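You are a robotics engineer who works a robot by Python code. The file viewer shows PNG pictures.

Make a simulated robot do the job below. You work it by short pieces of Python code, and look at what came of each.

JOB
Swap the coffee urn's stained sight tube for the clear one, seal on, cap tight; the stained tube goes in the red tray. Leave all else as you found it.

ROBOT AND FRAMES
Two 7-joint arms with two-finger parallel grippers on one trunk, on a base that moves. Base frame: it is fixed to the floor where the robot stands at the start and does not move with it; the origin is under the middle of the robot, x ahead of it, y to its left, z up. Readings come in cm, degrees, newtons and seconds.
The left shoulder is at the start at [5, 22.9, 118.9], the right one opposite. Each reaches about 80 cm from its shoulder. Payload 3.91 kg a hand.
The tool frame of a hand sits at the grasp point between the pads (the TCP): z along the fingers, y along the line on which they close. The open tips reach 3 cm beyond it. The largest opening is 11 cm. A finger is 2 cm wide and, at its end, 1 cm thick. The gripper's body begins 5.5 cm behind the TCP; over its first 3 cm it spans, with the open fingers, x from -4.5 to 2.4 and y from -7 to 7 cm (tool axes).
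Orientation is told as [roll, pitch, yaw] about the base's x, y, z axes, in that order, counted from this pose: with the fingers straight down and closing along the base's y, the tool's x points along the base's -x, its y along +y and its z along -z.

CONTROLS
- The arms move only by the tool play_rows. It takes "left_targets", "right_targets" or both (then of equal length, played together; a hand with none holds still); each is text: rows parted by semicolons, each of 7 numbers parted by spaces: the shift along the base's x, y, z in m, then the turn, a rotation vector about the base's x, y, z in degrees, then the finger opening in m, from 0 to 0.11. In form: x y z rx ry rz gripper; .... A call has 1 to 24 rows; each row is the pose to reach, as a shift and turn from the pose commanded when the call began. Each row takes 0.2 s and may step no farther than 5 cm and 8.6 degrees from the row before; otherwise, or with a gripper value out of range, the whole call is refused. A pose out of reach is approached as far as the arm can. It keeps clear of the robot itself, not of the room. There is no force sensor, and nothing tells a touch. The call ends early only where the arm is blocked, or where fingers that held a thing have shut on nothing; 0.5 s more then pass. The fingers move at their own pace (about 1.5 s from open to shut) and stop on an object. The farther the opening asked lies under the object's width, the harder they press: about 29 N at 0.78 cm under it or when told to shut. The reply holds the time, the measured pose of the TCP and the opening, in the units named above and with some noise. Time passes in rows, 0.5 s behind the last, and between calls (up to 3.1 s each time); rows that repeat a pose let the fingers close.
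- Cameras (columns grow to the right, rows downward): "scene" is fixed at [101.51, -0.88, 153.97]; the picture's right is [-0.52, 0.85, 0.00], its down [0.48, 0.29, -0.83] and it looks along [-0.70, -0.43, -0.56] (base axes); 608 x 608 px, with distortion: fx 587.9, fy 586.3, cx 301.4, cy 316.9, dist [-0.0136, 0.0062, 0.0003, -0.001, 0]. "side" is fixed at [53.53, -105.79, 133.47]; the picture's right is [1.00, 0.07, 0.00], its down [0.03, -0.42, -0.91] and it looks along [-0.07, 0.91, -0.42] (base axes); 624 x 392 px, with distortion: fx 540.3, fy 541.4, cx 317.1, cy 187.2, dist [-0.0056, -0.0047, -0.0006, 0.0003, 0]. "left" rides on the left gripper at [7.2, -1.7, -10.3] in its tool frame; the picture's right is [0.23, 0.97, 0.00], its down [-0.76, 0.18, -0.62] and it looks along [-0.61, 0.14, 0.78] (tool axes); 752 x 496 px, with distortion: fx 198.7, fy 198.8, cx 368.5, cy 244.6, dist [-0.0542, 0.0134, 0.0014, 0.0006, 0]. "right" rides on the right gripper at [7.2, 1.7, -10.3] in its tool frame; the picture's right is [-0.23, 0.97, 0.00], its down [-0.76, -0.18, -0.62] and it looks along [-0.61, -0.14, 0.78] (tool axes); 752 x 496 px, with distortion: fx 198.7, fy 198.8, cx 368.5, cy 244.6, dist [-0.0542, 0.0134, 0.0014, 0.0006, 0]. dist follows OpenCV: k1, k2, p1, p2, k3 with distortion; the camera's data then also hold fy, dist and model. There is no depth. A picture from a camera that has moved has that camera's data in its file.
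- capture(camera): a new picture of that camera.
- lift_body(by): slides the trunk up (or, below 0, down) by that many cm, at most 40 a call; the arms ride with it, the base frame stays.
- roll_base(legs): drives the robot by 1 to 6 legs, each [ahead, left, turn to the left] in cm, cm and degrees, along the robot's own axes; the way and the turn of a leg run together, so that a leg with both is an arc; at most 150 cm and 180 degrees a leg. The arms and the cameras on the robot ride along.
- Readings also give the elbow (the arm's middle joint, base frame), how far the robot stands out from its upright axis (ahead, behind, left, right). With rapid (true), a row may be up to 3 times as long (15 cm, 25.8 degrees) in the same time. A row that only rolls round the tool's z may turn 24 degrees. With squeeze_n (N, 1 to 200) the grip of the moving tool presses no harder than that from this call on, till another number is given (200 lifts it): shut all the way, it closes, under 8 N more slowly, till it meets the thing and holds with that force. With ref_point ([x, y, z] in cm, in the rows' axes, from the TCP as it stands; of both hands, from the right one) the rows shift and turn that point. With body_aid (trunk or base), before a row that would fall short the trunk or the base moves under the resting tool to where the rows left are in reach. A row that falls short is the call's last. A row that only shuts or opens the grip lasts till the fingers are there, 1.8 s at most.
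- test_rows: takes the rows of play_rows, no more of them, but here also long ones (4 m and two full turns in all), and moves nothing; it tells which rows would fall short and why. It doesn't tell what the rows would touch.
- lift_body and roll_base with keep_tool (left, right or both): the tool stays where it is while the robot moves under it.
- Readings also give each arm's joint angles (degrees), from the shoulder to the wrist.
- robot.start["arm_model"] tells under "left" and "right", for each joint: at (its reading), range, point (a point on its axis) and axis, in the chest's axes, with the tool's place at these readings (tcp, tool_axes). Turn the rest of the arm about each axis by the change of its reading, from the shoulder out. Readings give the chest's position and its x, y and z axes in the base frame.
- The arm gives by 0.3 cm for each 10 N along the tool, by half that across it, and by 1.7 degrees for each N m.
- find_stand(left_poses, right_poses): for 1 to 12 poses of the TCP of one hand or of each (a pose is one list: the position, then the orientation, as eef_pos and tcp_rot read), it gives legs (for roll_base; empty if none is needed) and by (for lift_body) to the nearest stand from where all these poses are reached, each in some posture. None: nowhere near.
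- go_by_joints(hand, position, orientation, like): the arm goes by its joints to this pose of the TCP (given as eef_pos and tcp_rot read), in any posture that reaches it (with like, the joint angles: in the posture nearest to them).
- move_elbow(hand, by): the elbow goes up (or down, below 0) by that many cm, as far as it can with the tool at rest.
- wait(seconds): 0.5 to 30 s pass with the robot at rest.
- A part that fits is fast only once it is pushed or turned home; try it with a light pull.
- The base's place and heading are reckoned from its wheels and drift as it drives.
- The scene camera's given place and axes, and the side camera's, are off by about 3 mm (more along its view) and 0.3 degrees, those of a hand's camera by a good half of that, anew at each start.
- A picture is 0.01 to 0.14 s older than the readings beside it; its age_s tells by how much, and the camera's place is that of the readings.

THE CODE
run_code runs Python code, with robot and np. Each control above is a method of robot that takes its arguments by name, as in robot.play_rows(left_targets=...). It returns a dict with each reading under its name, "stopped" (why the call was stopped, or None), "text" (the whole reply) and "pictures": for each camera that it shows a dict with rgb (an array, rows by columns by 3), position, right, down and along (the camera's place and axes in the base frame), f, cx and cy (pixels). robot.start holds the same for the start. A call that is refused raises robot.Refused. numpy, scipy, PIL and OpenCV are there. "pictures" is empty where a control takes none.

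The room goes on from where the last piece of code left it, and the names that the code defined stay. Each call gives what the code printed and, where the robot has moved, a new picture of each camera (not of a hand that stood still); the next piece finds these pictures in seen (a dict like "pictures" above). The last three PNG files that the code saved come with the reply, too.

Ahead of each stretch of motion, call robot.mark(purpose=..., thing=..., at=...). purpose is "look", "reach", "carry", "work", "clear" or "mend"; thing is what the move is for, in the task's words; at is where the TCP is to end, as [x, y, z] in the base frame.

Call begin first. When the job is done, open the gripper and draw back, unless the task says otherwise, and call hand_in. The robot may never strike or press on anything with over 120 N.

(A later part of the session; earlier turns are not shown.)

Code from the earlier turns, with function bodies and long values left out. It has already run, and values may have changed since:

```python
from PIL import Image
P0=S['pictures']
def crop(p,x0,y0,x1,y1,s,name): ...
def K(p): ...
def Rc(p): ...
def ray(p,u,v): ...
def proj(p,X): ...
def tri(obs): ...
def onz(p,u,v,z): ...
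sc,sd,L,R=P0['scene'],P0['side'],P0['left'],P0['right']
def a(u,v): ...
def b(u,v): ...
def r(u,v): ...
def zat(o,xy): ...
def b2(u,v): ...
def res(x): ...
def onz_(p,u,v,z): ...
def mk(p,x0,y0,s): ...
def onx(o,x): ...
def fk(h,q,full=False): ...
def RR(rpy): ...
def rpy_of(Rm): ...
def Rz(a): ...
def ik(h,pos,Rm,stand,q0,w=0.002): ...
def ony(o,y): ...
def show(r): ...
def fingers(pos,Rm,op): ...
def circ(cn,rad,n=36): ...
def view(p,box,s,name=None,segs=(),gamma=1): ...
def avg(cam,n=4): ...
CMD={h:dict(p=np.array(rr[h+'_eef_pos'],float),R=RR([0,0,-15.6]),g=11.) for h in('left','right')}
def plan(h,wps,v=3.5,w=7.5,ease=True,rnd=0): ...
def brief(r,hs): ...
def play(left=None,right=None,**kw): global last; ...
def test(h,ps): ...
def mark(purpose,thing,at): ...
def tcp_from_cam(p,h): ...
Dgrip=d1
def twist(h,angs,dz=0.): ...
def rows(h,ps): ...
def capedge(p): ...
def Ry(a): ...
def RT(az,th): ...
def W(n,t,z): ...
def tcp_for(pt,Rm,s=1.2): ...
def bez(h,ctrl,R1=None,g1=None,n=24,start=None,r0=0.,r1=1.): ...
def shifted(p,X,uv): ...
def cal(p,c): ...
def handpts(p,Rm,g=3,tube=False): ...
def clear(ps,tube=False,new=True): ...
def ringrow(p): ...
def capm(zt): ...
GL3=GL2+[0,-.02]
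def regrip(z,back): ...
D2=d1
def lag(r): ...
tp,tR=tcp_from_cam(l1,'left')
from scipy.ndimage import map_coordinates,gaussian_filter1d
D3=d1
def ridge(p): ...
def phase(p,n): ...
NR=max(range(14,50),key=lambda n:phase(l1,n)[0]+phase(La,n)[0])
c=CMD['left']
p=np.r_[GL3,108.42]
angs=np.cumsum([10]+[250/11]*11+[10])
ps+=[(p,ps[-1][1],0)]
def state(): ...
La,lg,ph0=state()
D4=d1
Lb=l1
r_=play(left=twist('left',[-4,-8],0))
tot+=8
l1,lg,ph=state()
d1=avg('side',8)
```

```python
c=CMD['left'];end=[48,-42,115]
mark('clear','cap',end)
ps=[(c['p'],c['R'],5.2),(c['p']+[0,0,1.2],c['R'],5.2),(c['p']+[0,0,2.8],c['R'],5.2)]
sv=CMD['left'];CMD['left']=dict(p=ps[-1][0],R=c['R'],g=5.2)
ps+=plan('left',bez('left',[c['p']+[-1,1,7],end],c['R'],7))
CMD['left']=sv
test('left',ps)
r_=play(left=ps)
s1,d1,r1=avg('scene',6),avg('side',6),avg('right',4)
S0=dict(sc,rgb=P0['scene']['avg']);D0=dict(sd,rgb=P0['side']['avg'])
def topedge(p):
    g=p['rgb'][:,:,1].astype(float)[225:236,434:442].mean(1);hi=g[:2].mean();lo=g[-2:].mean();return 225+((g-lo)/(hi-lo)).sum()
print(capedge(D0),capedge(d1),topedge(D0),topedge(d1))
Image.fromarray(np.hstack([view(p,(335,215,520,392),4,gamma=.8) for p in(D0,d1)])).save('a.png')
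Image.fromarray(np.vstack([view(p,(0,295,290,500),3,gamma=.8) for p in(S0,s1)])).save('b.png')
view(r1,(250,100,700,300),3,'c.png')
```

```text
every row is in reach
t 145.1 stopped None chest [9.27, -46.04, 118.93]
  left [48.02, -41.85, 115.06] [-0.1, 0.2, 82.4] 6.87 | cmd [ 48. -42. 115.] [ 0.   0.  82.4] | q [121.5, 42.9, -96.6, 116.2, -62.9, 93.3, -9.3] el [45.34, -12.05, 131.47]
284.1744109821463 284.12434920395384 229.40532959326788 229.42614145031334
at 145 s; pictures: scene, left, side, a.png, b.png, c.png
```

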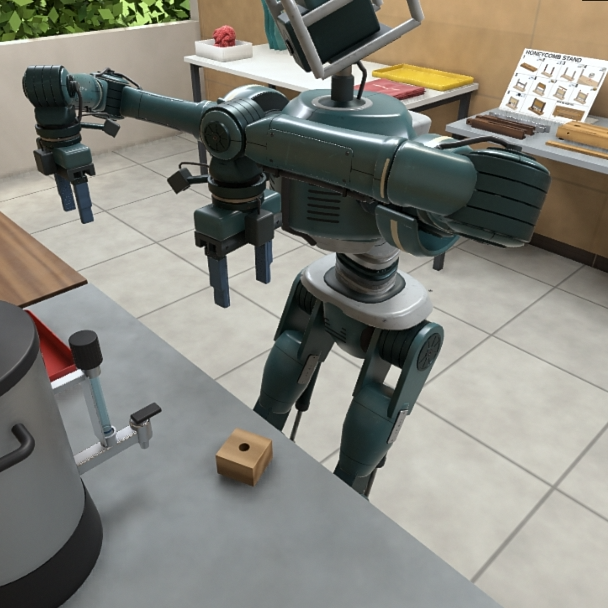

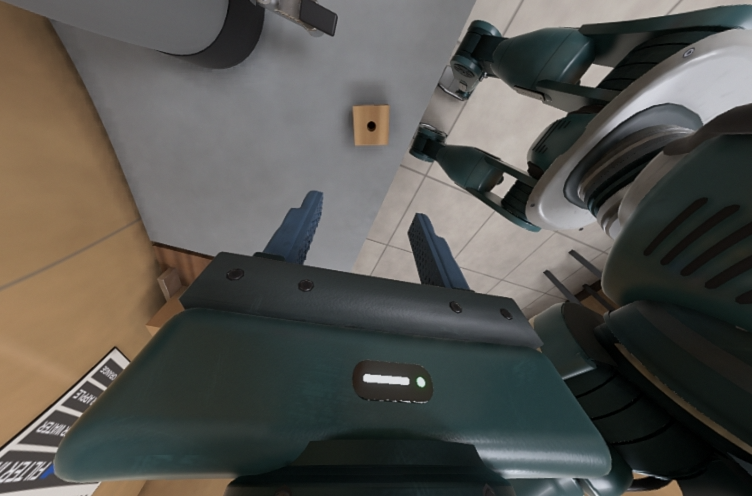

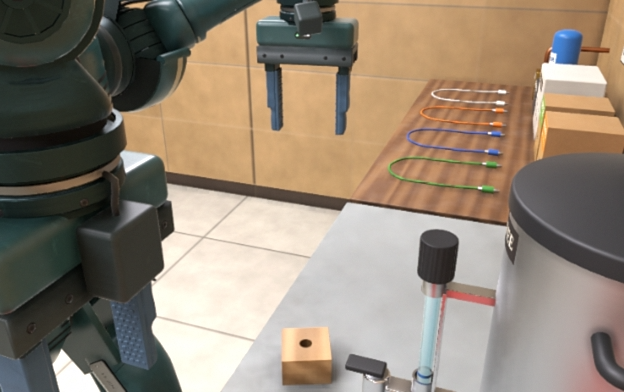

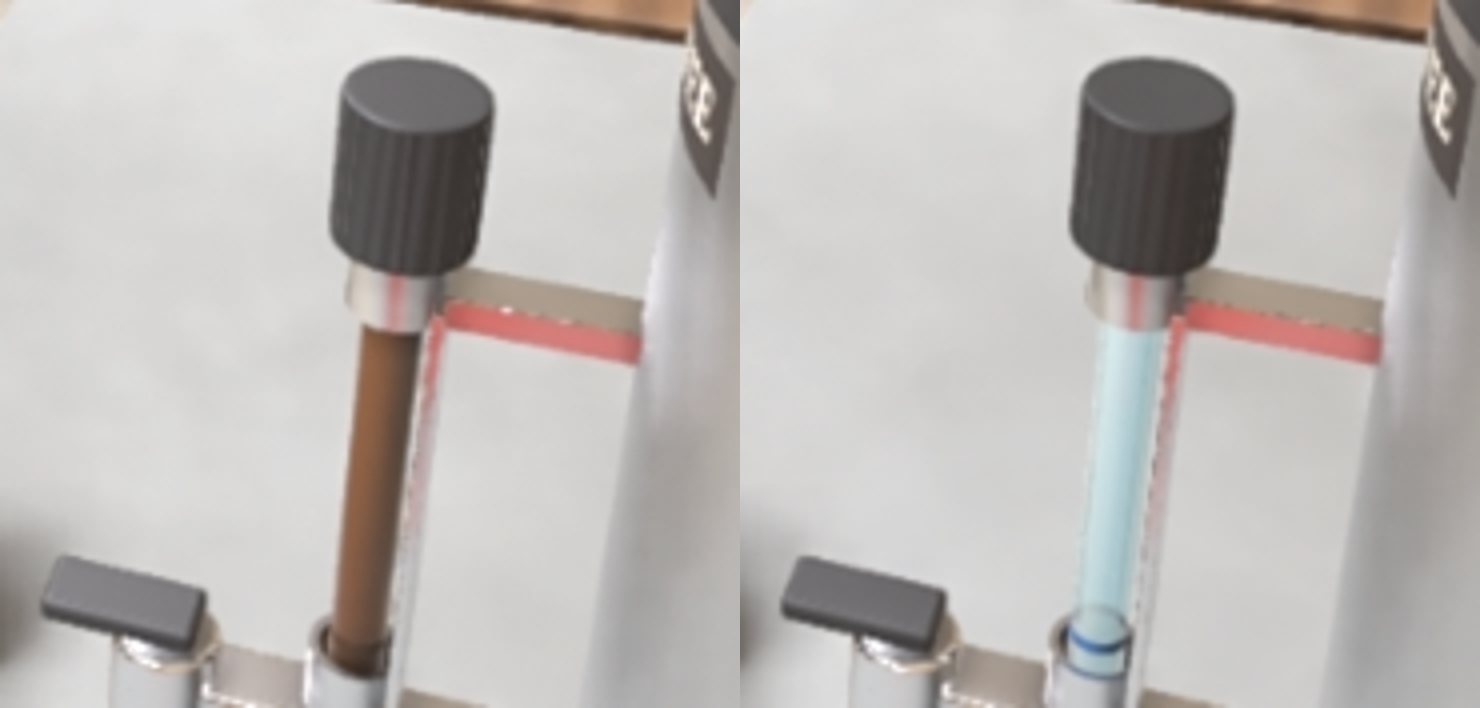

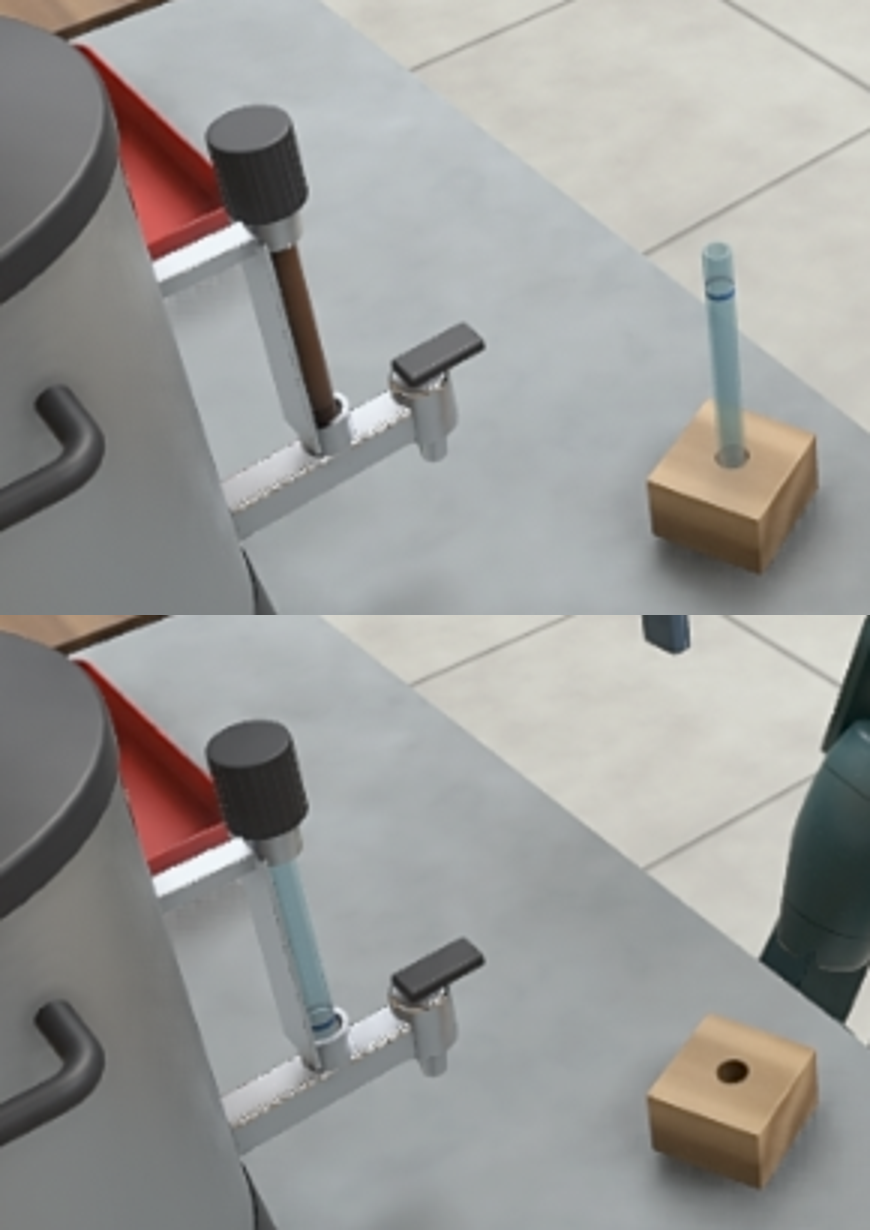

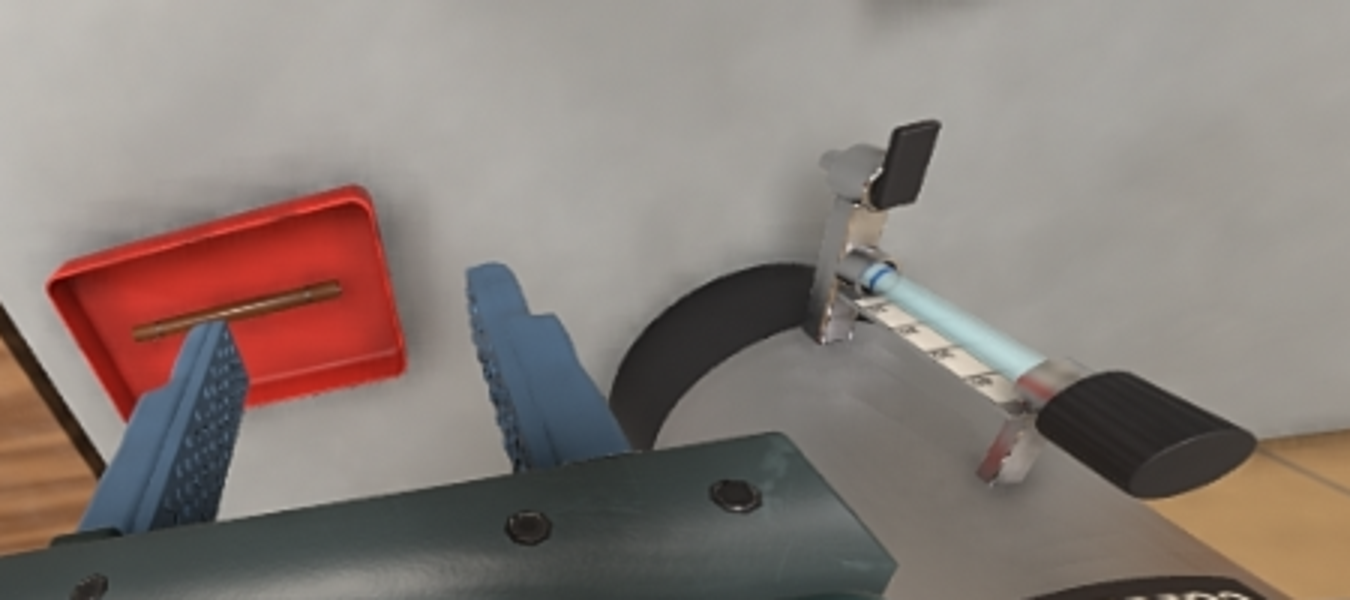

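Request:
hand_in()

```text
Handed in.
```

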